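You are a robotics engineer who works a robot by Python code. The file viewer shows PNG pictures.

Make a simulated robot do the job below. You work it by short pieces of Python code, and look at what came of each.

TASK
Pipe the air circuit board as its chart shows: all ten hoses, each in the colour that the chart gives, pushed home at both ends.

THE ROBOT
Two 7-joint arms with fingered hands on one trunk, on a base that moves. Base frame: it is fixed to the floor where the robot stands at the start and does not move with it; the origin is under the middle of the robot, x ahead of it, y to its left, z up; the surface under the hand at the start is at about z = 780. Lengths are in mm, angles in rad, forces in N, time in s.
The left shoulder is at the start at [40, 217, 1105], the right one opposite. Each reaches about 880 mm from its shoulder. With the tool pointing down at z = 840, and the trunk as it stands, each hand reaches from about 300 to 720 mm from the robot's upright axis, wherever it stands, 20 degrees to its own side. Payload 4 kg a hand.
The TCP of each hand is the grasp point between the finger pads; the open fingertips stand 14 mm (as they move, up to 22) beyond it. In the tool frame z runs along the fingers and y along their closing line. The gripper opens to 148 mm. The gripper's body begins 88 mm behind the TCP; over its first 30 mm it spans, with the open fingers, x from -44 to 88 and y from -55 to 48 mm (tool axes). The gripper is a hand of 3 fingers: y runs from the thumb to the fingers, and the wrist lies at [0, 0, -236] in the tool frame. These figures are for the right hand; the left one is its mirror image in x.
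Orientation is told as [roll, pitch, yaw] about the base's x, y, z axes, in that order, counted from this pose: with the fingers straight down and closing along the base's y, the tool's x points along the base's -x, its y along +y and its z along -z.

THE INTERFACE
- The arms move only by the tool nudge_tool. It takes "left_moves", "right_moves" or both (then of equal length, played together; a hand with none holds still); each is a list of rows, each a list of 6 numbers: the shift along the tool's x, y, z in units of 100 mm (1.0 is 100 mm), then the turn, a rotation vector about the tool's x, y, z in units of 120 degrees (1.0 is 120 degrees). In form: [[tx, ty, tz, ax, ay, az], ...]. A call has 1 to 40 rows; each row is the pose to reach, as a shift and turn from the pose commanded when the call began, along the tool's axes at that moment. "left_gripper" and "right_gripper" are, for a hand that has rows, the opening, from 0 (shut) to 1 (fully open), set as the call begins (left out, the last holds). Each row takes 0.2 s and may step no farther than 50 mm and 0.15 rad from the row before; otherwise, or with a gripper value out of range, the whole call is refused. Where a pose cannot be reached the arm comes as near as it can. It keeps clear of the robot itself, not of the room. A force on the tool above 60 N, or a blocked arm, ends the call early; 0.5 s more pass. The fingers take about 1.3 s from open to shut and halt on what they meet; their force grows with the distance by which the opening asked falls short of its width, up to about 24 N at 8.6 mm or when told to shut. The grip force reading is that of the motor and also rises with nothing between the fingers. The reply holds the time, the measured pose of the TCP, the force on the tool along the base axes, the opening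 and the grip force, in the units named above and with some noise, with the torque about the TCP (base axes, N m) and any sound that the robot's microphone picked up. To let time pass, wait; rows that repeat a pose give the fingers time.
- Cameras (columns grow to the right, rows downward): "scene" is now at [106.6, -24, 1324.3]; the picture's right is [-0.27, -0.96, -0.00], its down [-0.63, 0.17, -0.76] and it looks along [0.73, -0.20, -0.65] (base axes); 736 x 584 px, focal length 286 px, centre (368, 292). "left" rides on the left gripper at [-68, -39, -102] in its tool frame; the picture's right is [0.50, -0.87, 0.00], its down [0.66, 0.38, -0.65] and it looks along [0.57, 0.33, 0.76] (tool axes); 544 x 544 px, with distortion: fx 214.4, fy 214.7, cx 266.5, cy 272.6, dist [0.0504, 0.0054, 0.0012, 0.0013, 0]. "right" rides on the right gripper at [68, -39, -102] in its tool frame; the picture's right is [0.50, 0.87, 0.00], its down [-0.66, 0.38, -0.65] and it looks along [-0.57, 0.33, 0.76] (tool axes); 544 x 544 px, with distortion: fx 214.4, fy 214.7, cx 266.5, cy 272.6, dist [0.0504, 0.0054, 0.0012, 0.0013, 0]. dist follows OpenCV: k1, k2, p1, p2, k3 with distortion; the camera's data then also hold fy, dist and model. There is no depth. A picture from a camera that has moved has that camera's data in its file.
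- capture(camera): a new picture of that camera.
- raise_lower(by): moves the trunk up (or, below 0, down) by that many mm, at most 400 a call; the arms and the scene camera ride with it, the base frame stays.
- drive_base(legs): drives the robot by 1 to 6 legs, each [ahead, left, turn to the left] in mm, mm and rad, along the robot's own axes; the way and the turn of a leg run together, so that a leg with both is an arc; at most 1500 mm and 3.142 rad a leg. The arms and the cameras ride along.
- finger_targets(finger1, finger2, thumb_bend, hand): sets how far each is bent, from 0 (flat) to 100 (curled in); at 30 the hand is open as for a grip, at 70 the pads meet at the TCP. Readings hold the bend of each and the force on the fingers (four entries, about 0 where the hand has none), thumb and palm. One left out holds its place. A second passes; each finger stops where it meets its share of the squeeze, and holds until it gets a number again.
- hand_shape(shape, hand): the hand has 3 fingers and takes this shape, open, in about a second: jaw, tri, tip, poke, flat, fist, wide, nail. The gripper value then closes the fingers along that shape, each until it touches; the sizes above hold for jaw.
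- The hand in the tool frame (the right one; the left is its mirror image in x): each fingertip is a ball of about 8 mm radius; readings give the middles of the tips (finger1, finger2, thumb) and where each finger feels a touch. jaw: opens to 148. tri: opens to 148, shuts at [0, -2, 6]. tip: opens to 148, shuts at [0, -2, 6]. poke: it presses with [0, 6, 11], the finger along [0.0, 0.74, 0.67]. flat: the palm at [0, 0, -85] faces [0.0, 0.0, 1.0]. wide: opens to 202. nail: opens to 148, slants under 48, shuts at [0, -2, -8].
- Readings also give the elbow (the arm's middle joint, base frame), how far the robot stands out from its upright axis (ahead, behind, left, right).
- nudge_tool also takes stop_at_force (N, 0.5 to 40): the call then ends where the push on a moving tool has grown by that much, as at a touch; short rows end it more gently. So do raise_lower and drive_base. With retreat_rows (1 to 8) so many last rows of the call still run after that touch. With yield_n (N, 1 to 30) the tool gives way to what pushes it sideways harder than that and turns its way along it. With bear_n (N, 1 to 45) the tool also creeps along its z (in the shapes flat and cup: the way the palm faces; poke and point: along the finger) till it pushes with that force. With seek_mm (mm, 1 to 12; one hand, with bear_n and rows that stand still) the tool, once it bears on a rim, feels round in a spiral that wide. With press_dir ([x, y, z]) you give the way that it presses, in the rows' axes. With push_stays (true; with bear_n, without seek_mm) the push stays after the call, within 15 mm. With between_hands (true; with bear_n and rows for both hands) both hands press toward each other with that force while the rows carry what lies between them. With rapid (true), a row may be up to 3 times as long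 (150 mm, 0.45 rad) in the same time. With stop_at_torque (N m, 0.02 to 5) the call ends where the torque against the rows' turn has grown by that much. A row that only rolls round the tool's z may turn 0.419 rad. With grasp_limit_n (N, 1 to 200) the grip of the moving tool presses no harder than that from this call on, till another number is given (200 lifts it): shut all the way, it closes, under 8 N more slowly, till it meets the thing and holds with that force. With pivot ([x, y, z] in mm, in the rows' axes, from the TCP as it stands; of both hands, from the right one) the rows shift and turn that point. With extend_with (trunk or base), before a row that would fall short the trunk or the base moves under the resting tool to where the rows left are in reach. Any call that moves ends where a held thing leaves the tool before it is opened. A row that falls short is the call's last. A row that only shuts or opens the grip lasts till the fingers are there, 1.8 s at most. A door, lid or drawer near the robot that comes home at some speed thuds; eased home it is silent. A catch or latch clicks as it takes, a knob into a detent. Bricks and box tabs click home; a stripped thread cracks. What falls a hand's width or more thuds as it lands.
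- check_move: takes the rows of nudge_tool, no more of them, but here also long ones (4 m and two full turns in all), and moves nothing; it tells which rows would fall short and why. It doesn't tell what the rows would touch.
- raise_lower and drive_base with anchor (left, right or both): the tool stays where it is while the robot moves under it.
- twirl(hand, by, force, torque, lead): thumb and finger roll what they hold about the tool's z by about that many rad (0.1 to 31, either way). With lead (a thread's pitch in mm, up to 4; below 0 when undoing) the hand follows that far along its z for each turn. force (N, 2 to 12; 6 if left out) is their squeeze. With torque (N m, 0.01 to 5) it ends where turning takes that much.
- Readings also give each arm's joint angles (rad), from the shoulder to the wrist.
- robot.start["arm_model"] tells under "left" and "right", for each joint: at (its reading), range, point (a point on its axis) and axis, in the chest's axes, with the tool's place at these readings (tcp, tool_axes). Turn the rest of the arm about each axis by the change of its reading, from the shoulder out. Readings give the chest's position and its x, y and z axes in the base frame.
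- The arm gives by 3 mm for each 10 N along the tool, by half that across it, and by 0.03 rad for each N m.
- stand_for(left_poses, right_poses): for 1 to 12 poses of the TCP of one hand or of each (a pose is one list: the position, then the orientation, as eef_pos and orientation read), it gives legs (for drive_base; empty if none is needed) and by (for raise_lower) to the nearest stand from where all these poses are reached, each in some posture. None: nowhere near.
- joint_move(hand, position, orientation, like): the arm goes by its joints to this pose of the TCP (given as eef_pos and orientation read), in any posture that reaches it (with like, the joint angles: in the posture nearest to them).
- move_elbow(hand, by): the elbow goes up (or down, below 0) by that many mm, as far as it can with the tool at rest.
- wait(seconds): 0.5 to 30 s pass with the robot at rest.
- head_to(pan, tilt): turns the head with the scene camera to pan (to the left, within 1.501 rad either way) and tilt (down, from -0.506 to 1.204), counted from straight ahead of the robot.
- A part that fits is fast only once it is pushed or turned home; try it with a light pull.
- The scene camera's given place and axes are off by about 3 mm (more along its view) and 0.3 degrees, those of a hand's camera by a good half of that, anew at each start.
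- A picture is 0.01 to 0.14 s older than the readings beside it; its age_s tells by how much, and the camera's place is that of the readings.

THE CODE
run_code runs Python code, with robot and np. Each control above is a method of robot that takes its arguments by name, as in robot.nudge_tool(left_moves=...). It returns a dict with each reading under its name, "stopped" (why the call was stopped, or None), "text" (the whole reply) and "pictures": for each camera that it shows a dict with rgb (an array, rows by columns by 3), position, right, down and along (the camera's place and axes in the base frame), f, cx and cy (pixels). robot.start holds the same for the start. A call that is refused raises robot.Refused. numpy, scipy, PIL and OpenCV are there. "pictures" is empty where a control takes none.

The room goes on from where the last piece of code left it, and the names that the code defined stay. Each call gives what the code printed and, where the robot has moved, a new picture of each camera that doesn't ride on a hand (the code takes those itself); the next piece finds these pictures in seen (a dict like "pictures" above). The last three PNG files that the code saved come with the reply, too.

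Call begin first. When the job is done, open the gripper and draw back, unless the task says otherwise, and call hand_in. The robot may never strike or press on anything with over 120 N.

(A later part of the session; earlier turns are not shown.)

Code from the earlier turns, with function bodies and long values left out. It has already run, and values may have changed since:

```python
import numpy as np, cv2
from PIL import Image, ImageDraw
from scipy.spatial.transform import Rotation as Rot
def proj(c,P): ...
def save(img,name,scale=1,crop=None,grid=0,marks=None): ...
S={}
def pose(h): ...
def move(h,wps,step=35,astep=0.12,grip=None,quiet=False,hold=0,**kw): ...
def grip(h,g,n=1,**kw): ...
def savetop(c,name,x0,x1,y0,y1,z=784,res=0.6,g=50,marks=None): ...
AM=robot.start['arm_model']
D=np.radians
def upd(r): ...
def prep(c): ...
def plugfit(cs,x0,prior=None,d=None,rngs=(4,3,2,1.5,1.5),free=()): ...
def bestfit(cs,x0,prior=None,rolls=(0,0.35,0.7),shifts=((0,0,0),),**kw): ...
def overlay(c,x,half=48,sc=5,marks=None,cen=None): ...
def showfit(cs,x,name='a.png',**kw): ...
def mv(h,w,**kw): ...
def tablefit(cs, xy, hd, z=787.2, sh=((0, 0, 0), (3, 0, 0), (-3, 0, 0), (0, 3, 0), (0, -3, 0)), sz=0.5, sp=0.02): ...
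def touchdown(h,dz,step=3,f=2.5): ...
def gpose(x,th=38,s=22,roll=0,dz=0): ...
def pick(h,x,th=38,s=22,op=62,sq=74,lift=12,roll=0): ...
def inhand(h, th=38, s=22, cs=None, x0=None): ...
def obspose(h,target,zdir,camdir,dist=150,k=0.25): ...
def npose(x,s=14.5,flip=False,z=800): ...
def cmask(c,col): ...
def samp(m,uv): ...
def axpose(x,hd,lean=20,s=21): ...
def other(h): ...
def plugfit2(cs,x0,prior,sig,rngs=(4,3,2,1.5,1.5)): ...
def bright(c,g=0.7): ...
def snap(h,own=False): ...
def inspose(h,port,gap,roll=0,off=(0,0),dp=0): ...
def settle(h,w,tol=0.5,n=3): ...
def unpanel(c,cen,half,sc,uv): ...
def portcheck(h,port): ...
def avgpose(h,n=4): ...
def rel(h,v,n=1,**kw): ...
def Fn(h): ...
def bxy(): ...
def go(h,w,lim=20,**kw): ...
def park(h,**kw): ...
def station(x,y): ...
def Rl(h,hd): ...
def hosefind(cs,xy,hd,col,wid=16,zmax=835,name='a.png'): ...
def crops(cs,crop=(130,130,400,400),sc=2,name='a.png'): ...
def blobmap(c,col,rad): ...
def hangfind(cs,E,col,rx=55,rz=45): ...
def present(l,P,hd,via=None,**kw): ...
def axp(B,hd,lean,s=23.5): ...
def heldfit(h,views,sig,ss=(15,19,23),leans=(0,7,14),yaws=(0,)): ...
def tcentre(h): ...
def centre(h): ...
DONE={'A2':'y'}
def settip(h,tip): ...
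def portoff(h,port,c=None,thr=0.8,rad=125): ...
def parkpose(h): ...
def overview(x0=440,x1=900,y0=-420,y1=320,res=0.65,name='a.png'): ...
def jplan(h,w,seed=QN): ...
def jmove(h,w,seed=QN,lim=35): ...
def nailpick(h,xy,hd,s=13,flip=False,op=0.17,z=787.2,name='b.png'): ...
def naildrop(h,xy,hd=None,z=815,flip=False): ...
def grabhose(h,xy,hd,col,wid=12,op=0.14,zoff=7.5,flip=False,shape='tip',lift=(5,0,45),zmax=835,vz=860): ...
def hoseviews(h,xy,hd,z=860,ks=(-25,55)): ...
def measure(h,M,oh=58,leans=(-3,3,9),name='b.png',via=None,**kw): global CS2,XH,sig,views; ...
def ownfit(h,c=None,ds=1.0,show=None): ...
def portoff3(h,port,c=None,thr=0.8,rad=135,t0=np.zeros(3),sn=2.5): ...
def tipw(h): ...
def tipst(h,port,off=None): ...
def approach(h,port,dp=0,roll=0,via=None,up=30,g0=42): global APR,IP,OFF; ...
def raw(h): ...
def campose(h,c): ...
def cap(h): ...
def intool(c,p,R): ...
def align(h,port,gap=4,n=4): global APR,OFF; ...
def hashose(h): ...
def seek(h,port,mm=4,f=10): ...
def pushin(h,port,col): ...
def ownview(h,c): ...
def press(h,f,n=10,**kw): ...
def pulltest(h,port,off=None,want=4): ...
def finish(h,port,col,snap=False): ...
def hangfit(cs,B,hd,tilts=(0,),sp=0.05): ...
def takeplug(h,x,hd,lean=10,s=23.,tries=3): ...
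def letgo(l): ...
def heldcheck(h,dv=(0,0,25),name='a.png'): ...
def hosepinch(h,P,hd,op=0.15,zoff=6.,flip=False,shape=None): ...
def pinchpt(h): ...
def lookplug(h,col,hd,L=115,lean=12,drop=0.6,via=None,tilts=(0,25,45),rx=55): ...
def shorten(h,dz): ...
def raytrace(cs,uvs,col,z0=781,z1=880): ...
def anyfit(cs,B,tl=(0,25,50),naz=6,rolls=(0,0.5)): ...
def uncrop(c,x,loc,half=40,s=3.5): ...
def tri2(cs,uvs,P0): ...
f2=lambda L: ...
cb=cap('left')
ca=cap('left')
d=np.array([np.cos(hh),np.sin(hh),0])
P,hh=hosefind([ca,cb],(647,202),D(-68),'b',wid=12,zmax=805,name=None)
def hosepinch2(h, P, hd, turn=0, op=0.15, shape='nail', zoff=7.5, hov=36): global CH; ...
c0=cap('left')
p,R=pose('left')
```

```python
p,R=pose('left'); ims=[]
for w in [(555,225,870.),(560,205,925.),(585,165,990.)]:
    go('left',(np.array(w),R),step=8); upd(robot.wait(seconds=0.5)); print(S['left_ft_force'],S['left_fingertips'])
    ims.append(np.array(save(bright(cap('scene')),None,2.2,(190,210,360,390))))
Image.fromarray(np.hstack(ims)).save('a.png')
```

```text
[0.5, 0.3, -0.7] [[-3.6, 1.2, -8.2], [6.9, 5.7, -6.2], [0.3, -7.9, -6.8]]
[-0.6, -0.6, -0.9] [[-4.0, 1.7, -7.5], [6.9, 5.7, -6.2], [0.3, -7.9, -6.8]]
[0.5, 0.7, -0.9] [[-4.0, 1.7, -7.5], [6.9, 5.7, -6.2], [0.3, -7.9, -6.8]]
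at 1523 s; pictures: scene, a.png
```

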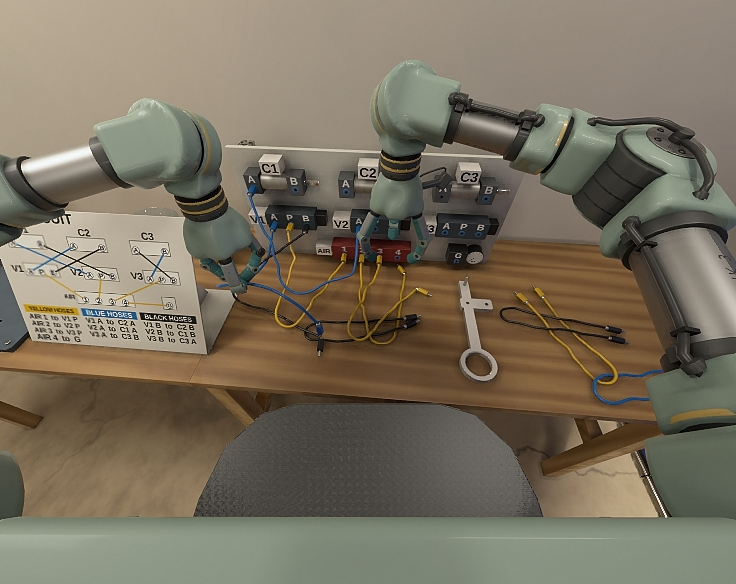

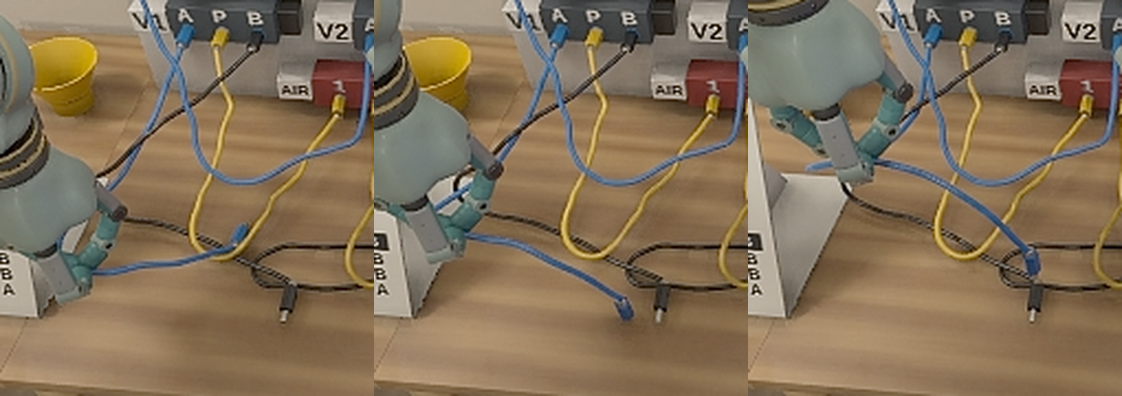

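```python
p,R=pose('left')
go('left',(np.array([625,160,985.]),R),step=8); upd(robot.wait(seconds=1.5))
go('right',(np.array([640,-140,1010.]),Rl('right',D(85))))
x,hd=lookplug('right','b',D(-92),L=165,lean=12,drop=0.55,rx=60)
print(x[:3],np.degrees(x[3:]))
```

```text
blob [608.29  36.07 856.34] 0.35
hang [608.63  37.31 847.14] [ 0.01  0.02 -1.  ] tilt 1 0.77
rel [ -18.78 -124.87 -133.75] hd -99
[608.63  37.31 847.14] [-117.7   -91.02   -1.59]
at 1536 s; pictures: scene, a.png
```

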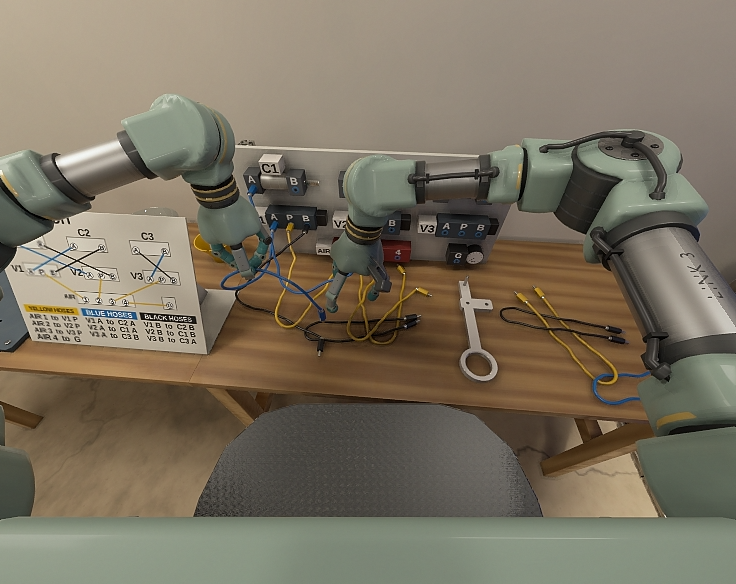

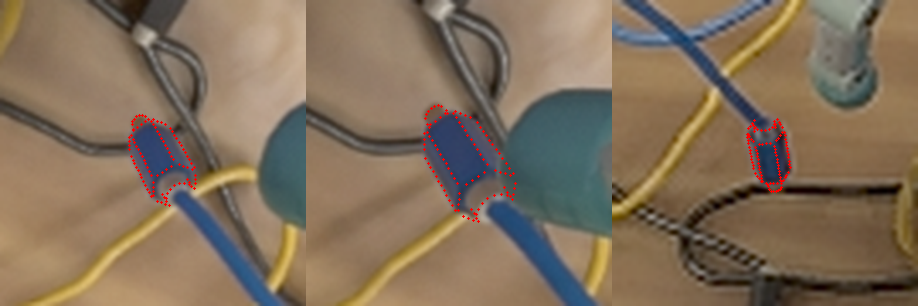

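```python
takeplug('right',x,hd,lean=12,s=23)
grip('left',0.3,n=4); upd(robot.hand_shape(shape='tip',hand='left')); p,R=pose('left')
r=move('left',[(p+[-10,5,60],R)],step=12,stop_at_force=3,quiet=True)
save(bright(cap('left'),0.8),'b.png',1)
```

```text
refit [ 1.94  0.61 -0.46] 0.75
recentre [-1.92  1.26 -1.32] 0.75
w 10.6 [20.7, 20.3] centre [-0.52  1.84  5.13] 7.2
at 1551 s; pictures: scene, a.png, b.png
```

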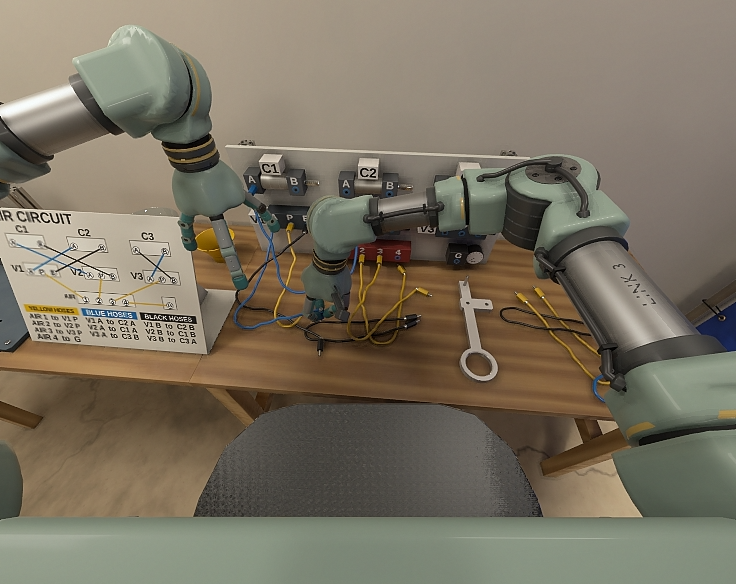

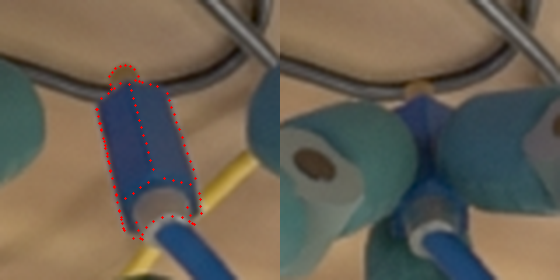

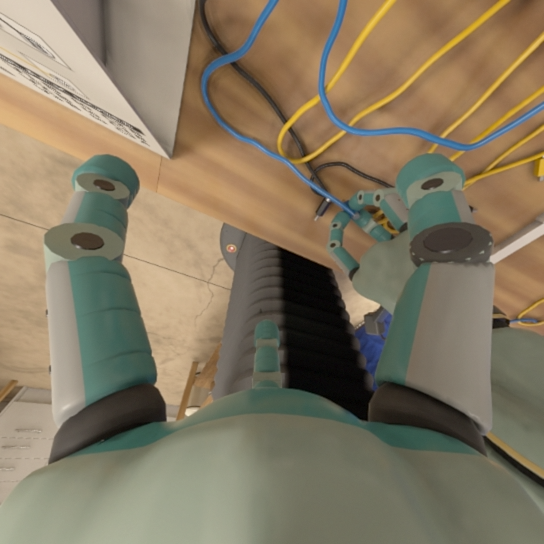

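```python
p,R=pose('left'); go('left',(p+[-20,20,20],Rl('left',D(-95))))
p,R=pose('right'); go('right',(p+[10,-10,60],R),step=15)
measure('right',(680,0,945),oh=48,leans=(0,6,12))
```

```text
left p [ 621.2  156.4 1021.9] o [-0.02, -0.827, -0.007] F [0.7, 1.1, 0.4] w 0.0 gf 0.1 | left hand out of reach, approached as far as the arm can: row 15 (row 15: joint 4 at its end (1 is at the shoulder); short by 4.0 mm and 0.122 rad) | left joints allow a turn about the tool's z of: [0.349, -5.585]
Traceback (most recent call last):
  File "code166", line 3, in <module>
    measure('right',(680,0,945),oh=48,leans=(0,6,12))
    ~~~~~~~^^^^^^^^^^^^^^^^^^^^^^^^^^^^^^^^^^^^^^^^^^
RuntimeError: fell short
at 1561 s; pictures: scene
```

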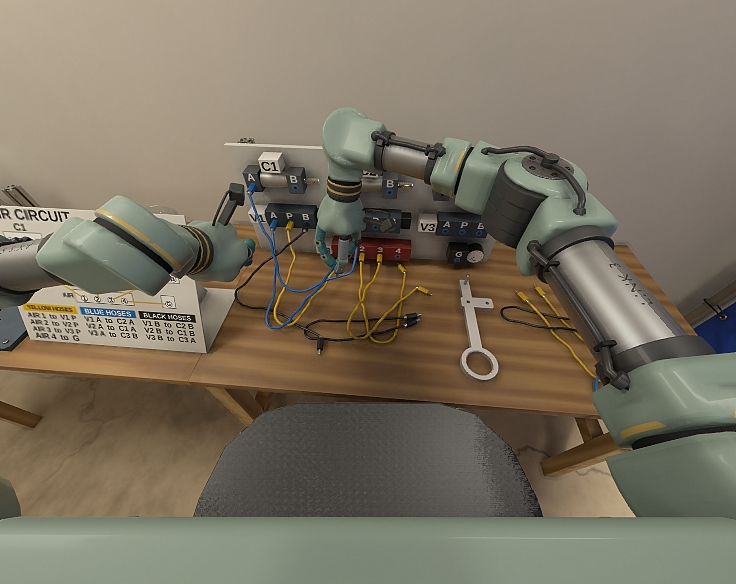

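```python
print(bxy(),S['chest position'])
station(bxy()[0]-40,-60)
measure('right',(690,0,935),oh=50,leans=(0,6,12))
```

```text
[136.2 -59.6] [143.2, -59.6, 1155.9]
base [ 96.5 -60.9] 0.002 
left p [618.6 143.6 996.3] o [0.607, -0.956, -1.157] F [0.4, -0.7, -0.6] w 0.0 gf 0.0 | left hand out of reach, approached as far as the arm can: row 8 (row 8: joint 3, 7 at its end (1 is at the shoulder); short by 6.0 mm and 0.14 rad) | left joints allow a turn about the tool's z of: [0.0, -6.283]
Traceback (most recent call last):
  File "code167", line 3, in <module>
    measure('right',(690,0,935),oh=50,leans=(0,6,12))
    ~~~~~~~^^^^^^^^^^^^^^^^^^^^^^^^^^^^^^^^^^^^^^^^^^
RuntimeError: fell short
at 1568 s; pictures: scene
```

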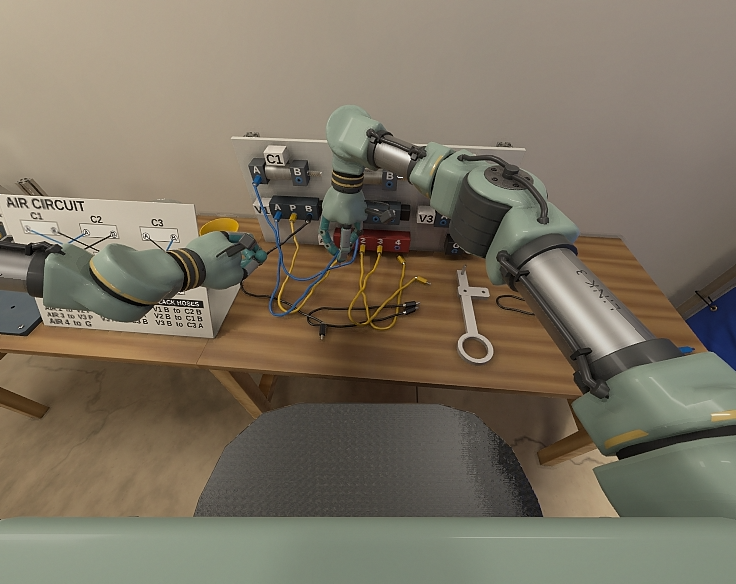

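```python
print(S['left_joint angles'],S['chest position'],AM['left']['range'])
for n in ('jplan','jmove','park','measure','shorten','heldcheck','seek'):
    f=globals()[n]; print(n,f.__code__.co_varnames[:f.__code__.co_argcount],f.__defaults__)
save(bright(cap('left'),0.8),'a.png',1)
```

```text
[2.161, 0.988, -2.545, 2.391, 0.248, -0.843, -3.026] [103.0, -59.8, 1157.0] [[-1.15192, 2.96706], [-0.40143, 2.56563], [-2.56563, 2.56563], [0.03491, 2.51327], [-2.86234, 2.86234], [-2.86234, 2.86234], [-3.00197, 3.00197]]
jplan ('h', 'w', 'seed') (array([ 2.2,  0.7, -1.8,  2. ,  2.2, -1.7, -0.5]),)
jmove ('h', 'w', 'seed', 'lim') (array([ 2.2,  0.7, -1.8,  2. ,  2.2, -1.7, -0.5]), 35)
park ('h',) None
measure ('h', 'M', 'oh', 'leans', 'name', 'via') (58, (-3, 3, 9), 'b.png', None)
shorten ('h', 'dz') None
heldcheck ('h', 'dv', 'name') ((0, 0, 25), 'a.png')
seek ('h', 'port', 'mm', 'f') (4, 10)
at 1568 s; pictures: a.png
```

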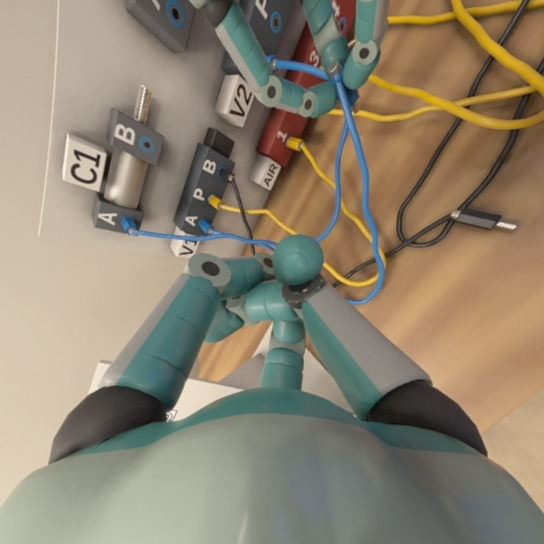

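```python
p,R=pose('left')
go('left',(p+[-20,40,90],Rot.from_euler('z',0.35).as_matrix()@R))
print(S['left_joint angles'])
w=(np.array([590,200,1120.]),Rl('left',D(-90)))
print(jplan('left',w))
```

```text
left p [ 606.7  176.2 1067.9] o [0.604, -0.956, -0.878] F [-0.4, -0.1, 0.7] w 0.0 gf 0.2 | left hand out of reach, approached as far as the arm can: row 3 (row 3: joint 3, 4 at its end (1 is at the shoulder); short by 23.0 mm and 0.087 rad) | left joints allow a turn about the tool's z of: [0.0, -6.283]
Traceback (most recent call last):
  File "code169", line 2, in <module>
    go('left',(p+[-20,40,90],Rot.from_euler('z',0.35).as_matrix()@R))
    ~~^^^^^^^^^^^^^^^^^^^^^^^^^^^^^^^^^^^^^^^^^^^^^^^^^^^^^^^^^^^^^^^
RuntimeError: fell short
at 1569 s; pictures: scene
```

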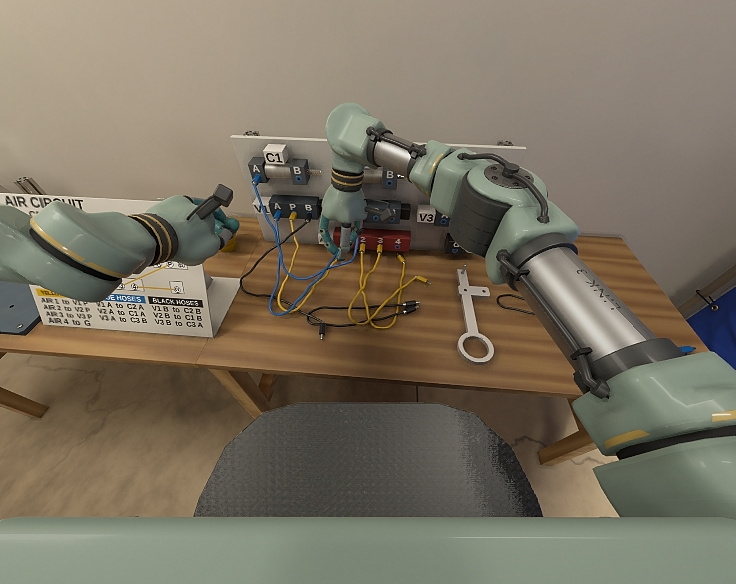

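```python
print(S['left_joint angles'],S['right_joint angles'])
for w in [(np.array([590,200,1120.]),Rl('left',D(-90))),parkpose('left')]:
    print(jplan('left',w))
```

```text
[2.443, 0.935, -2.566, 2.524, 0.705, -1.152, -2.897] [1.592, -0.089, -1.546, 0.735, 2.356, -1.913, -0.831]
jplan [ 2.29  0.7  -2.06  1.6   2.71 -1.92 -1.75] 0.2 0.001 {'board': 161, 'chart': 10, 'table': 231, 'tarp': 1238, 'wall': 344, 'arm': 152}
(array([ 2.29,  0.7 , -2.06,  1.6 ,  2.71, -1.92, -1.75]), {'board': 161, 'chart': 10, 'table': 231, 'tarp': 1238, 'wall': 344, 'arm': 152}, np.float64(0.1753156610495296))
jplan [ 2.39  0.8  -1.92  2.18  2.41 -1.99 -0.61] 0.4 0.001 {'board': 188, 'chart': 67, 'table': 231, 'tarp': 1238, 'wall': 371, 'arm': 159}
(array([ 2.39,  0.8 , -1.92,  2.18,  2.41, -1.99, -0.61]), {'board': 188, 'chart': 67, 'table': 231, 'tarp': 1238, 'wall': 371, 'arm': 159}, np.float64(0.39566230234356203))
at 1569 s; pictures: none, as the robot has not moved
```

```python
jmove('left',parkpose('left')); print(S['left_joint angles'],S['chest position'])
measure('right',(690,0,935),oh=50,leans=(0,6,12))
```

```text
jplan [ 2.39  0.8  -1.92  2.18  2.41 -1.99 -0.61] 0.4 0.001 {'board': 188, 'chart': 67, 'table': 231, 'tarp': 1238, 'wall': 371, 'arm': 159}
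[2.417, 0.808, -1.943, 2.189, 2.412, -1.969, -0.628] 
[2.417, 0.808, -1.943, 2.189, 2.412, -1.969, -0.628] [102.9, -60.0, 1155.4]
top [(np.float64(0.64), [0.0, 0.7, 39.6]), (np.float64(0.63), [0.2, 0.9, 39.4]), (np.float64(0.58), [0.2, 0.5, 39.7])]
held: s 22.4 yaw 0.2 pitch 1.7 score 0.63 shifts [-0.41  0.26 -0.12  0.4  -0.    0.12] tip [ 0.19  0.86 39.34]
left [1.751, 0.969, -2.204, 1.904, 2.07, 0.098, 0.194]
at 1592 s; pictures: scene, b.png
```

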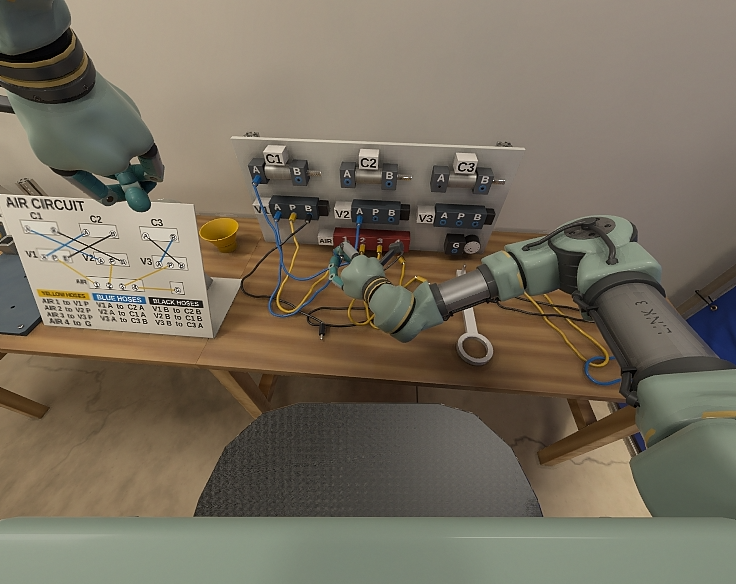

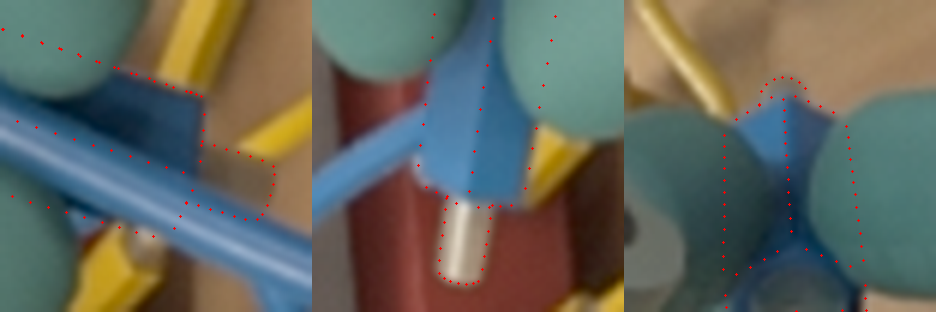

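```python
shorten('right',0.5)
station(130,-50)
w0=inspose('right','C2A',45)
approach('right','C2A',dp=0,up=10,via=[(np.array([700,0,1020.]),w0[1])])
ok=pushin('right','C2A','b'); print(ok,DONE)
```

```text
tip [ 0.43  0.73 38.84]
base [127.6 -48.7] -0.007 
off3 n,l,z [-0.34 -1.66 -0.66] ['C1B', 'V2P', 'C2A', 'C2B'] res 0.15
off3 n,l,z [-0.34 -0.96 -1.11] ['C1B'] res 0.0
  err n,l,z [ 0.51 -0.33  1.72]
off3 n,l,z [-0.2  -1.17 -1.8 ] ['C1B', 'C2B'] res 0.12
  err n,l,z [0.59 1.43 0.01]
off3 n,l,z [-0.2   1.14 -1.38] ['C1B'] res 0.0
  err n,l,z [0.63 0.96 0.32]
off3 n,l,z [-0.73  0.32 -1.36] ['C1B', 'C2B'] res 0.05
  err n,l,z [-0.2   0.   -0.07]
tip depth 7.8 lat 0.4 z 1.9 F [-1.3 -0.9  0.2]
press 19 heard: snap tip depth 13.3 lat 0.1 z 0.3 F [-13.6  -3.4   0.8]
press 21  tip depth 13.6 lat 0.2 z 0.3 F [-20.9  -5.7   1.9]
tip depth 12.5 lat -0.9 z 0.2 F [3.9 0.2 0.3]
pull ok True
True {'A2': 'y', 'A1': 'y', 'V1A': 'b', 'V1P': 'y', 'V1B': 'k', 'A3': 'y', 'V2A': 'b', 'C1A': 'b', 'C2A': 'b'}
at 1628 s; pictures: scene, a.png
```

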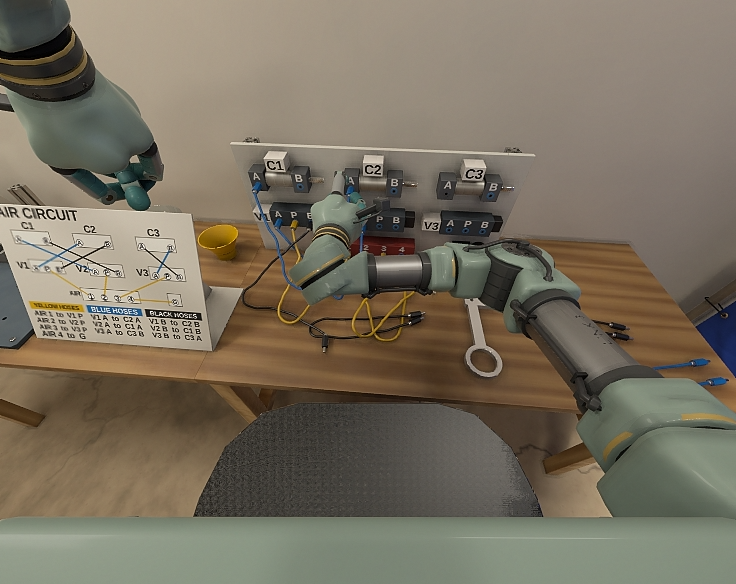

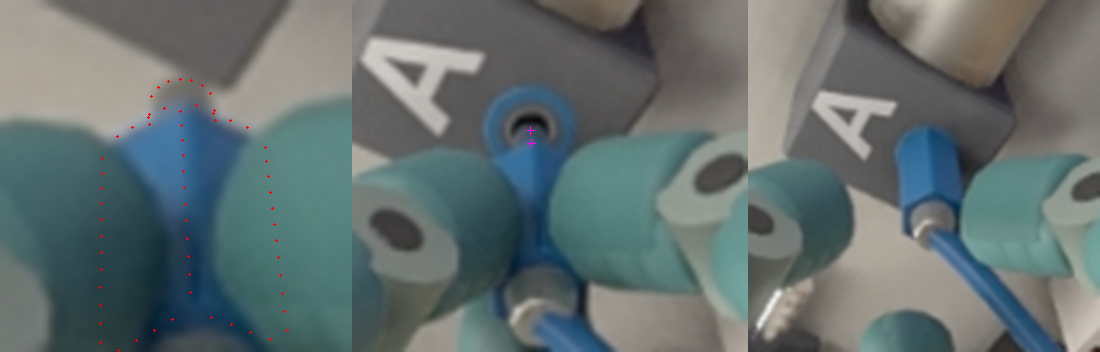

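```python
p,R=pose('right'); r=move('right',(p+[-30,-30,30],R),step=12,stop_at_force=4,quiet=True)
park('right'); upd(robot.raise_lower(by=1180-S['chest position'][2]))
overview(500,880,-420,320,res=0.7,name='a.png')
save(bright(cap('scene')),'b.png',3.5,(220,150,520,390))
```

```text
at 1637 s; pictures: scene, a.png, b.png
```

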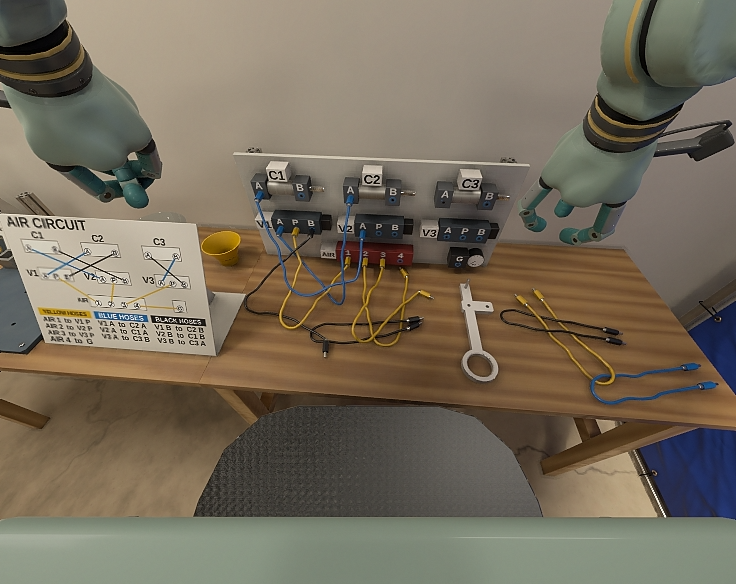

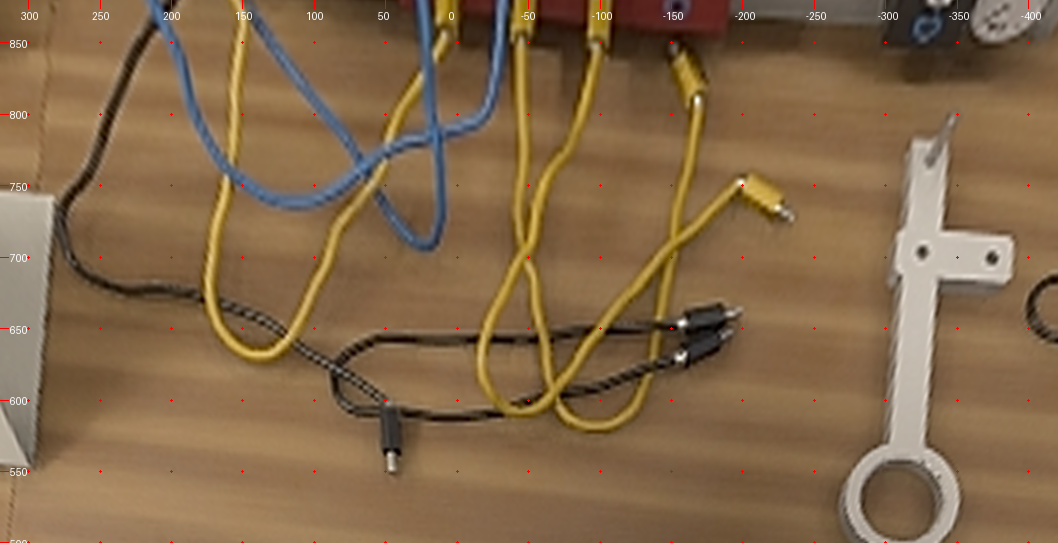

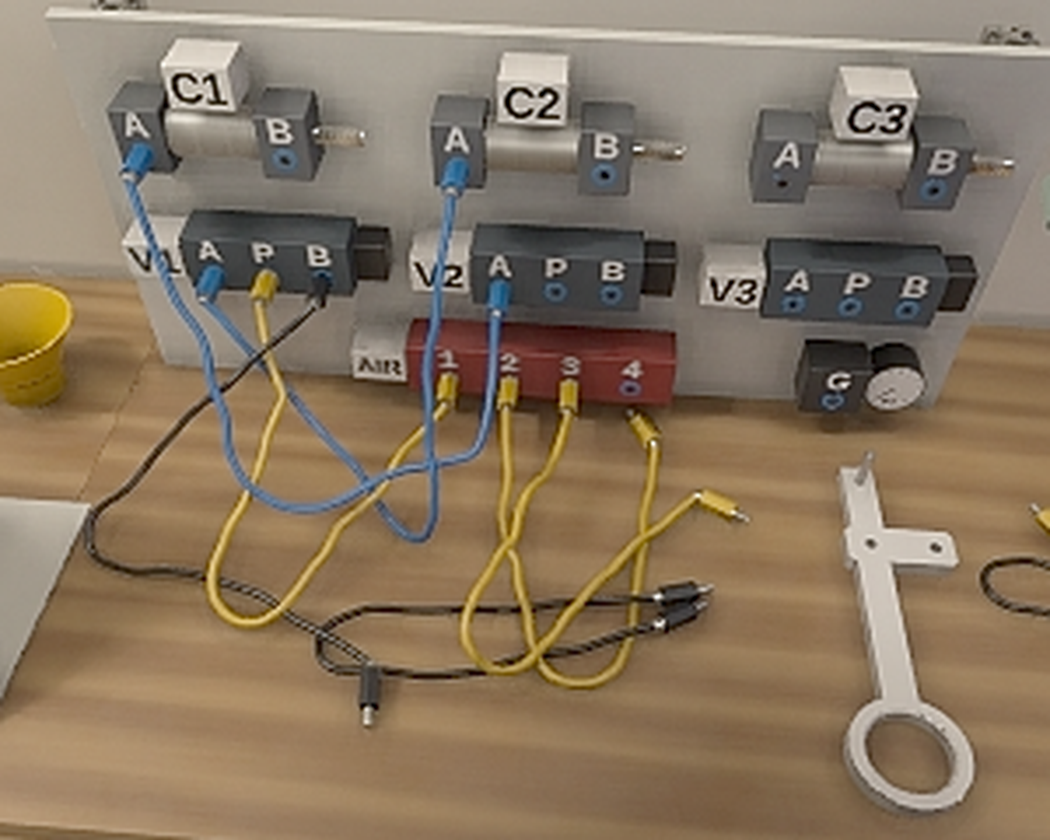

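```python
station(110,-400)
overview(420,880,-860,-230,res=0.6,name='a.png')
go('right',(np.array([520,-540,900.]),Rl('right',D(60))),grip=0.8); upd(robot.wait(seconds=0.5)); c1=cap('right')
savetop(bright(c1,0.8),'b.png',430,720,-720,-400,z=786,res=0.35,g=20)
```

```text
base [ 113.  -402.2] 0.005
at 1644 s; pictures: scene, a.png, b.png
```

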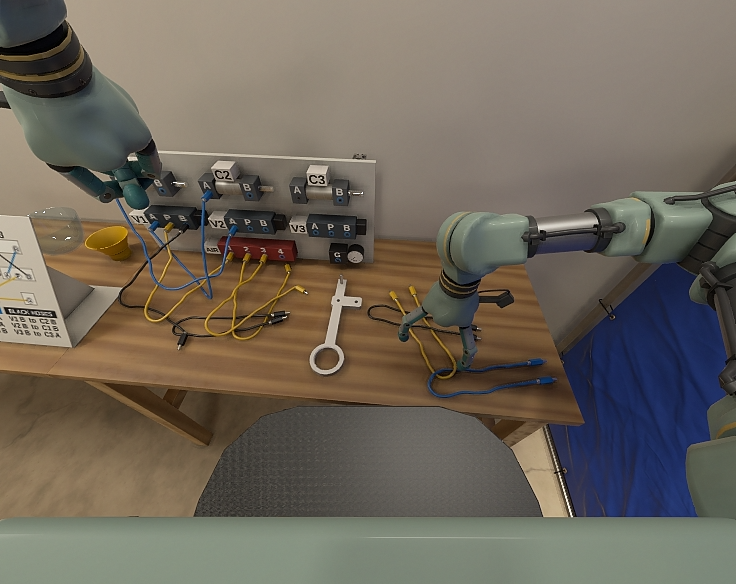

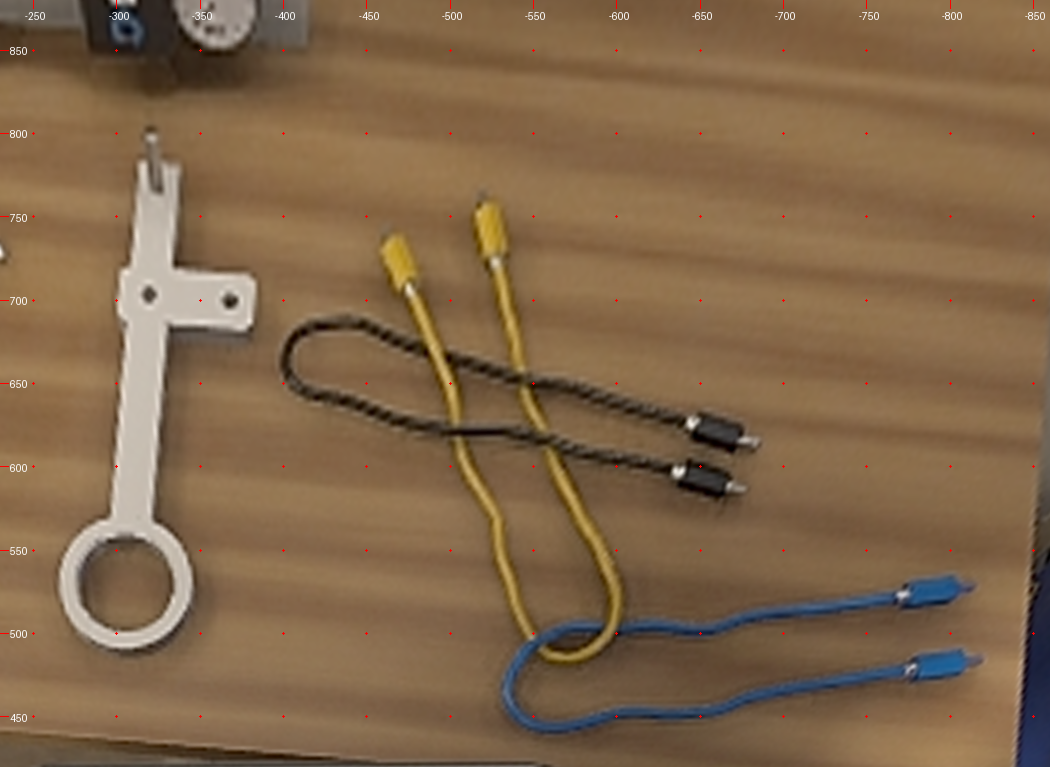

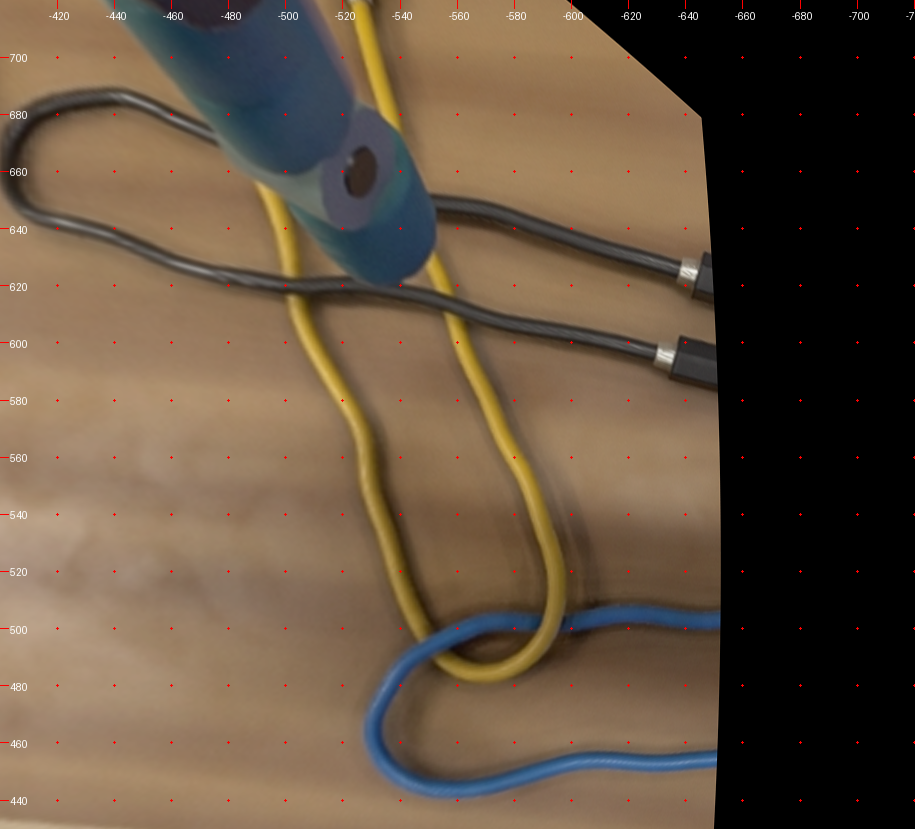

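```python
cs=hoseviews('right',(632,-452),D(68),z=865)
P,hh=hosefind(cs,(631,-452),D(68),'k',wid=12,zmax=810,name='b.png')
```

```text
hose [ 632.39 -452.56  789.  ] hd 68 slope -0.15 score 0.28
at 1648 s; pictures: scene, b.png
```

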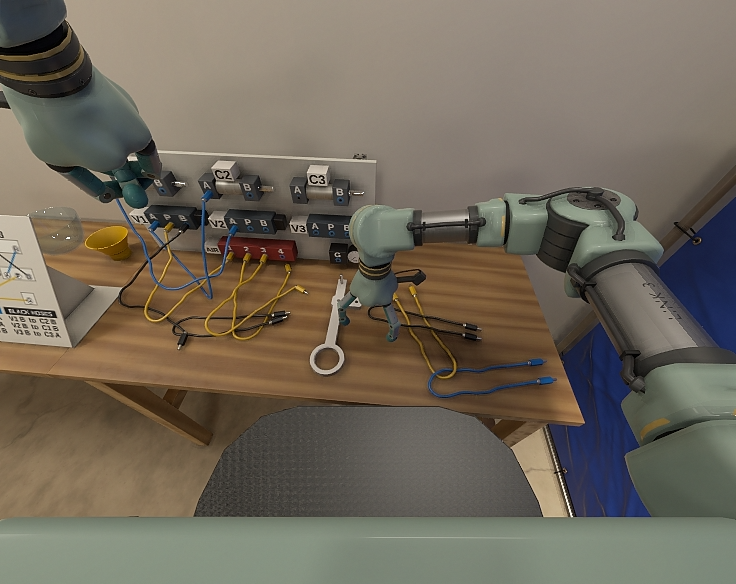

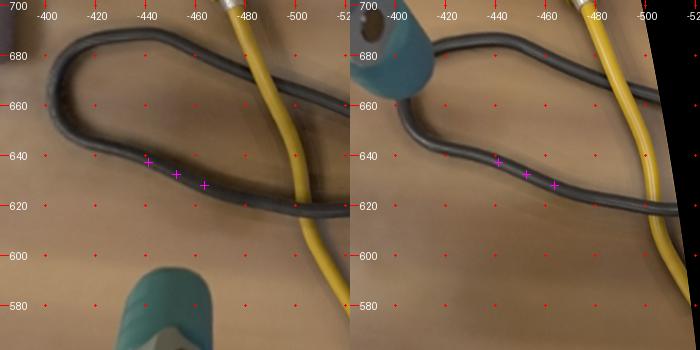

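```python
hosepinch2('right',P,hh,op=0.16)
p,R=pose('right'); go('right',(p+[0,0,25],R),step=8); upd(robot.wait(seconds=0.5)); print(S['right_gripper_width'])
ims=[]
for w in [(690,-450,880.),(760,-480,960.)]:
    go('right',(np.array(w),R),step=10); upd(robot.wait(seconds=0.5)); print(S['right_ft_force'],S['right_gripper_width'])
    ims.append(np.array(save(bright(cap('scene')),None,2.3,(330,220,570,420))))
Image.fromarray(np.hstack(ims)).save('a.png')
```

```text
nail down [-0.11  1.44  0.4 ]
w 5.9 12.0 [[8.7, 4.8, -8.9], [-8.5, 6.1, -8.4], [-0.6, -10.4, -7.9]]
5.7
[-0.1, 0.4, 0.4] 5.2
[-0.4, 0.2, 0.7] 5.2
at 1669 s; pictures: scene, a.png
```

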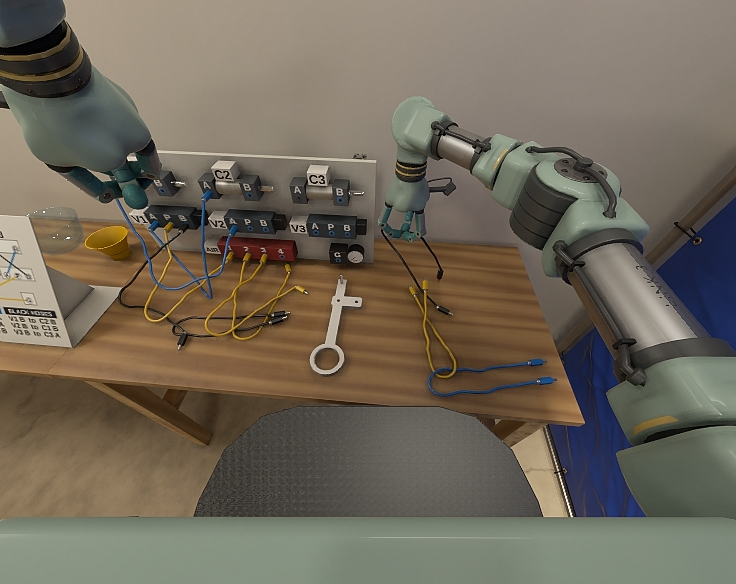

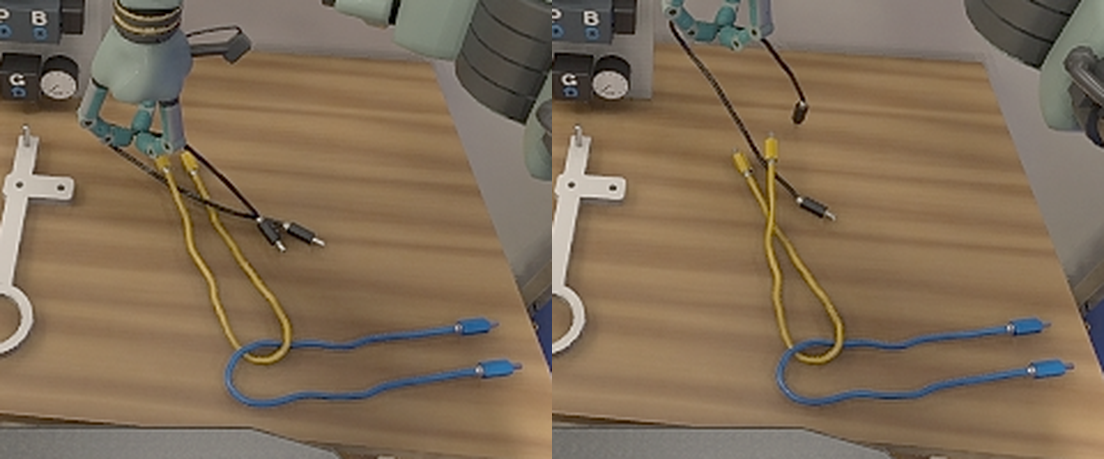

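```python
ims=[]
for w in [(790,-520,1010.),(790,-570,1075.)]:
    go('right',(np.array(w),R),step=10); upd(robot.wait(seconds=0.7)); print(S['right_ft_force'],S['right_gripper_width'])
    ims.append(np.array(save(bright(cap('scene')),None,2.,(330,150,600,420))))
Image.fromarray(np.hstack(ims)).save('a.png')
```

```text
[-0.5, 0.4, -0.6] 5.3
[-0.5, 0.0, -0.8] 5.3
at 1680 s; pictures: scene, a.png
```

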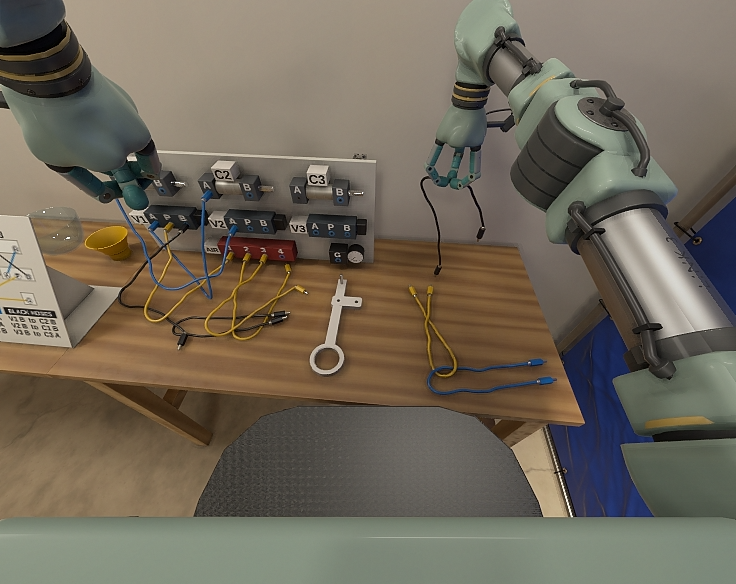

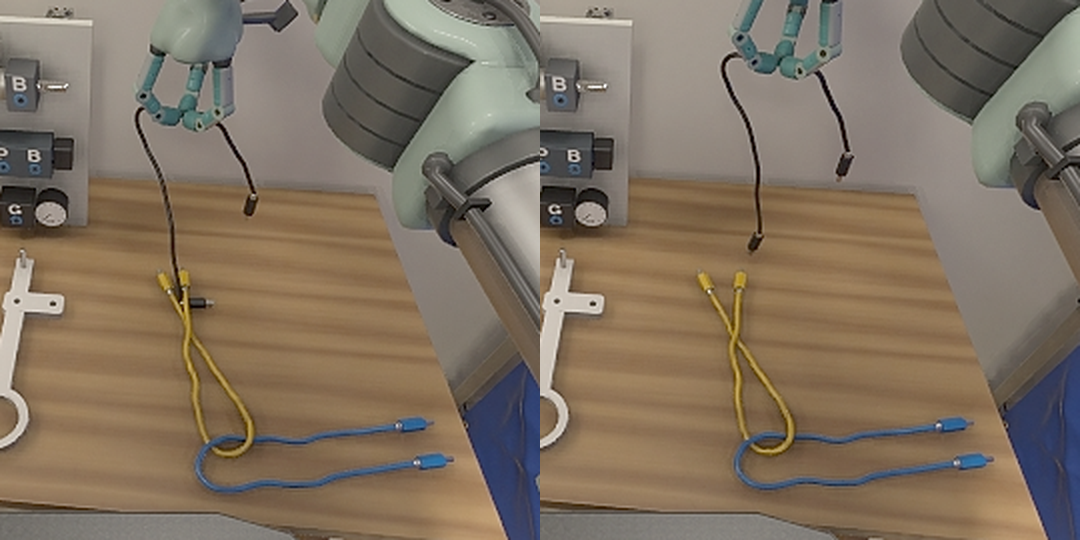

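```python
R=Rl('right',D(80))
go('right',[(np.array([815,-735,1085.]),R)],step=12); upd(robot.wait(seconds=1))
go('right',[(np.array([808,-700,1010.]),R),(np.array([785,-650,910.]),R),(np.array([760,-625,835.]),R),(np.array([752,-622,797.]),R)],step=10)
s0=cap('scene')
grip('right',0.3,n=4); p,R=pose('right'); mv('right',(p+[0,0,60],R),step=12); upd(robot.hand_shape(shape='tip',hand='right'))
go('right',(np.array([600,-690,1040.]),Rl('right',D(60))))
overview(420,920,-880,-230,res=0.65,name='a.png')
```

```text
right p [ 792.1 -581.5 1075.7] o [0.002, -0.001, 1.209] F [0.2, 0.0, -0.7] w 5.3 gf 12.4 | right hand out of reach, approached as far as the arm can: row 2 (row 2: the arm is stretched; short by 12.0 mm and 0.017 rad) | right joints allow a turn about the tool's z of: [4.887, -1.222]
Traceback (most recent call last):
  File "code178", line 2, in <module>
    go('right',[(np.array([815,-735,1085.]),R)],step=12); upd(robot.wait(seconds=1))
    ~~^^^^^^^^^^^^^^^^^^^^^^^^^^^^^^^^^^^^^^^^^^^^^^^^^^
RuntimeError: fell short
at 1681 s; pictures: scene
```

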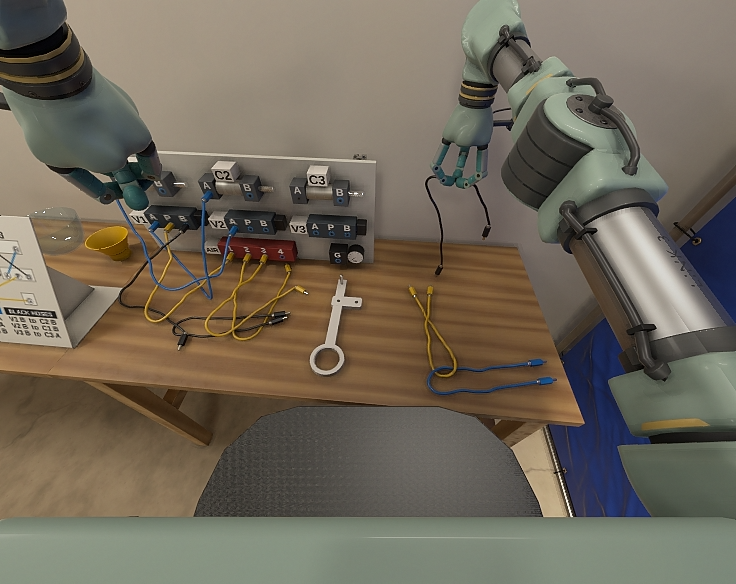

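```python
R=Rl('right',D(80))
go('right',[(np.array([770,-600,1080.]),R),(np.array([762,-745,1080.]),R)],step=12); upd(robot.wait(seconds=1))
go('right',[(np.array([765,-710,1010.]),R),(np.array([748,-668,910.]),R),(np.array([725,-645,835.]),R),(np.array([718,-642,797.]),R)],step=10)
s0=cap('scene')
grip('right',0.3,n=4); p,R=pose('right'); mv('right',(p+[0,0,60],R),step=12); upd(robot.hand_shape(shape='tip',hand='right'))
go('right',(np.array([540,-690,1060.]),Rl('right',D(60))))
overview(420,920,-880,-230,res=0.65,name='a.png')
```

```text
at 1704 s; pictures: scene, a.png
```

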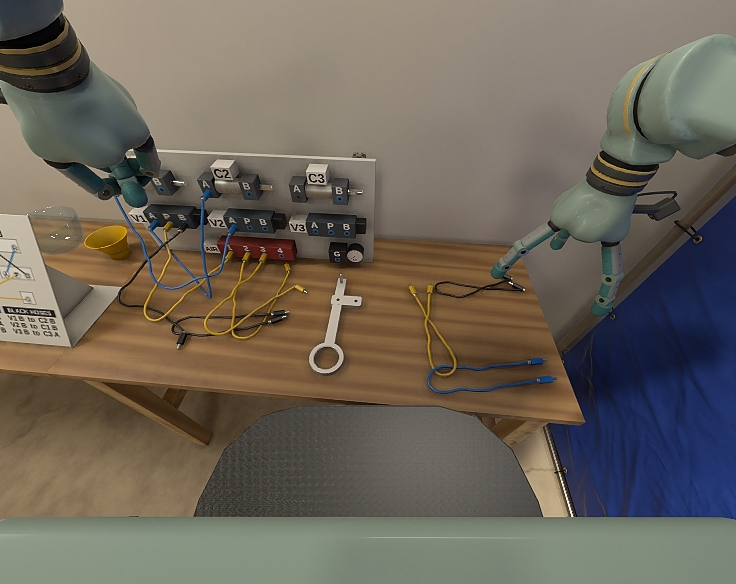

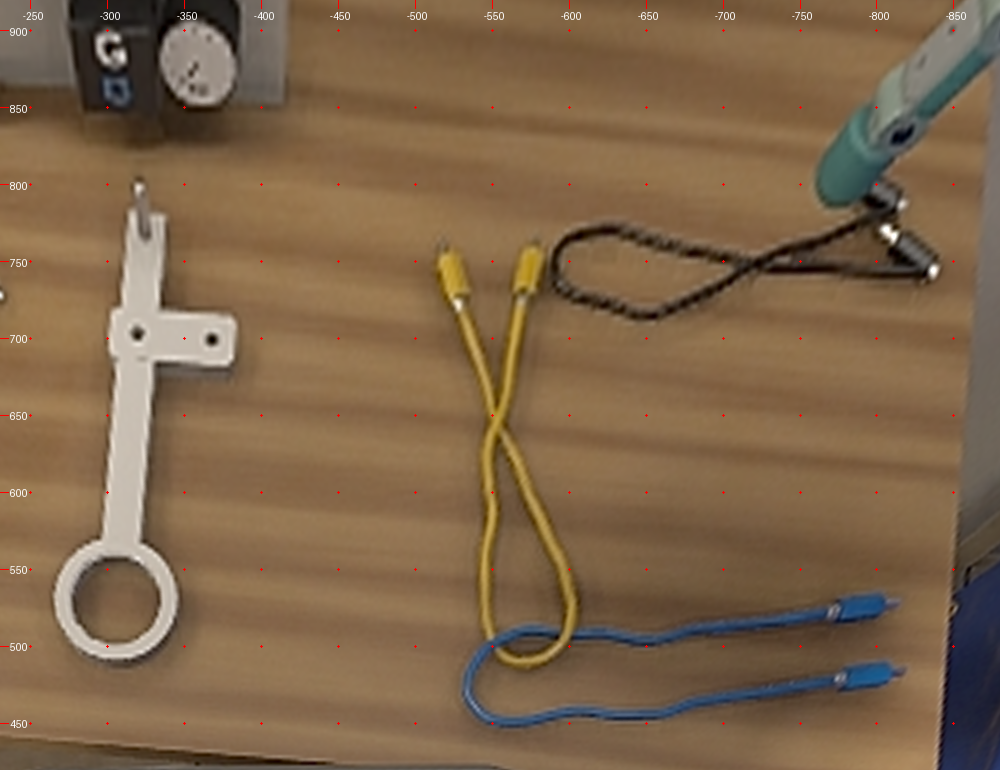

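```python
TOOL0=cap('scene')
R=Rl('right',D(-5))
go('right',[(np.array([580,-480,1000.]),Rl('right',D(30))),(np.array([625,-345,880.]),R)],grip=0.8); upd(robot.wait(seconds=0.5)); ta=cap('right')
go('right',(np.array([640,-280,880.]),R)); upd(robot.wait(seconds=0.5)); tb=cap('right')
Image.fromarray(np.hstack([np.array(save(bright(c,0.9),None,1)) for c in (ta,tb)])).save('a.png')
Image.fromarray(np.hstack([np.array(savetop(c,None,480,800,-400,-240,z=790,res=0.4,g=20)) for c in (ta,tb,TOOL0)])).save('b.png')
```

```text
at 1710 s; pictures: scene, a.png, b.png
```

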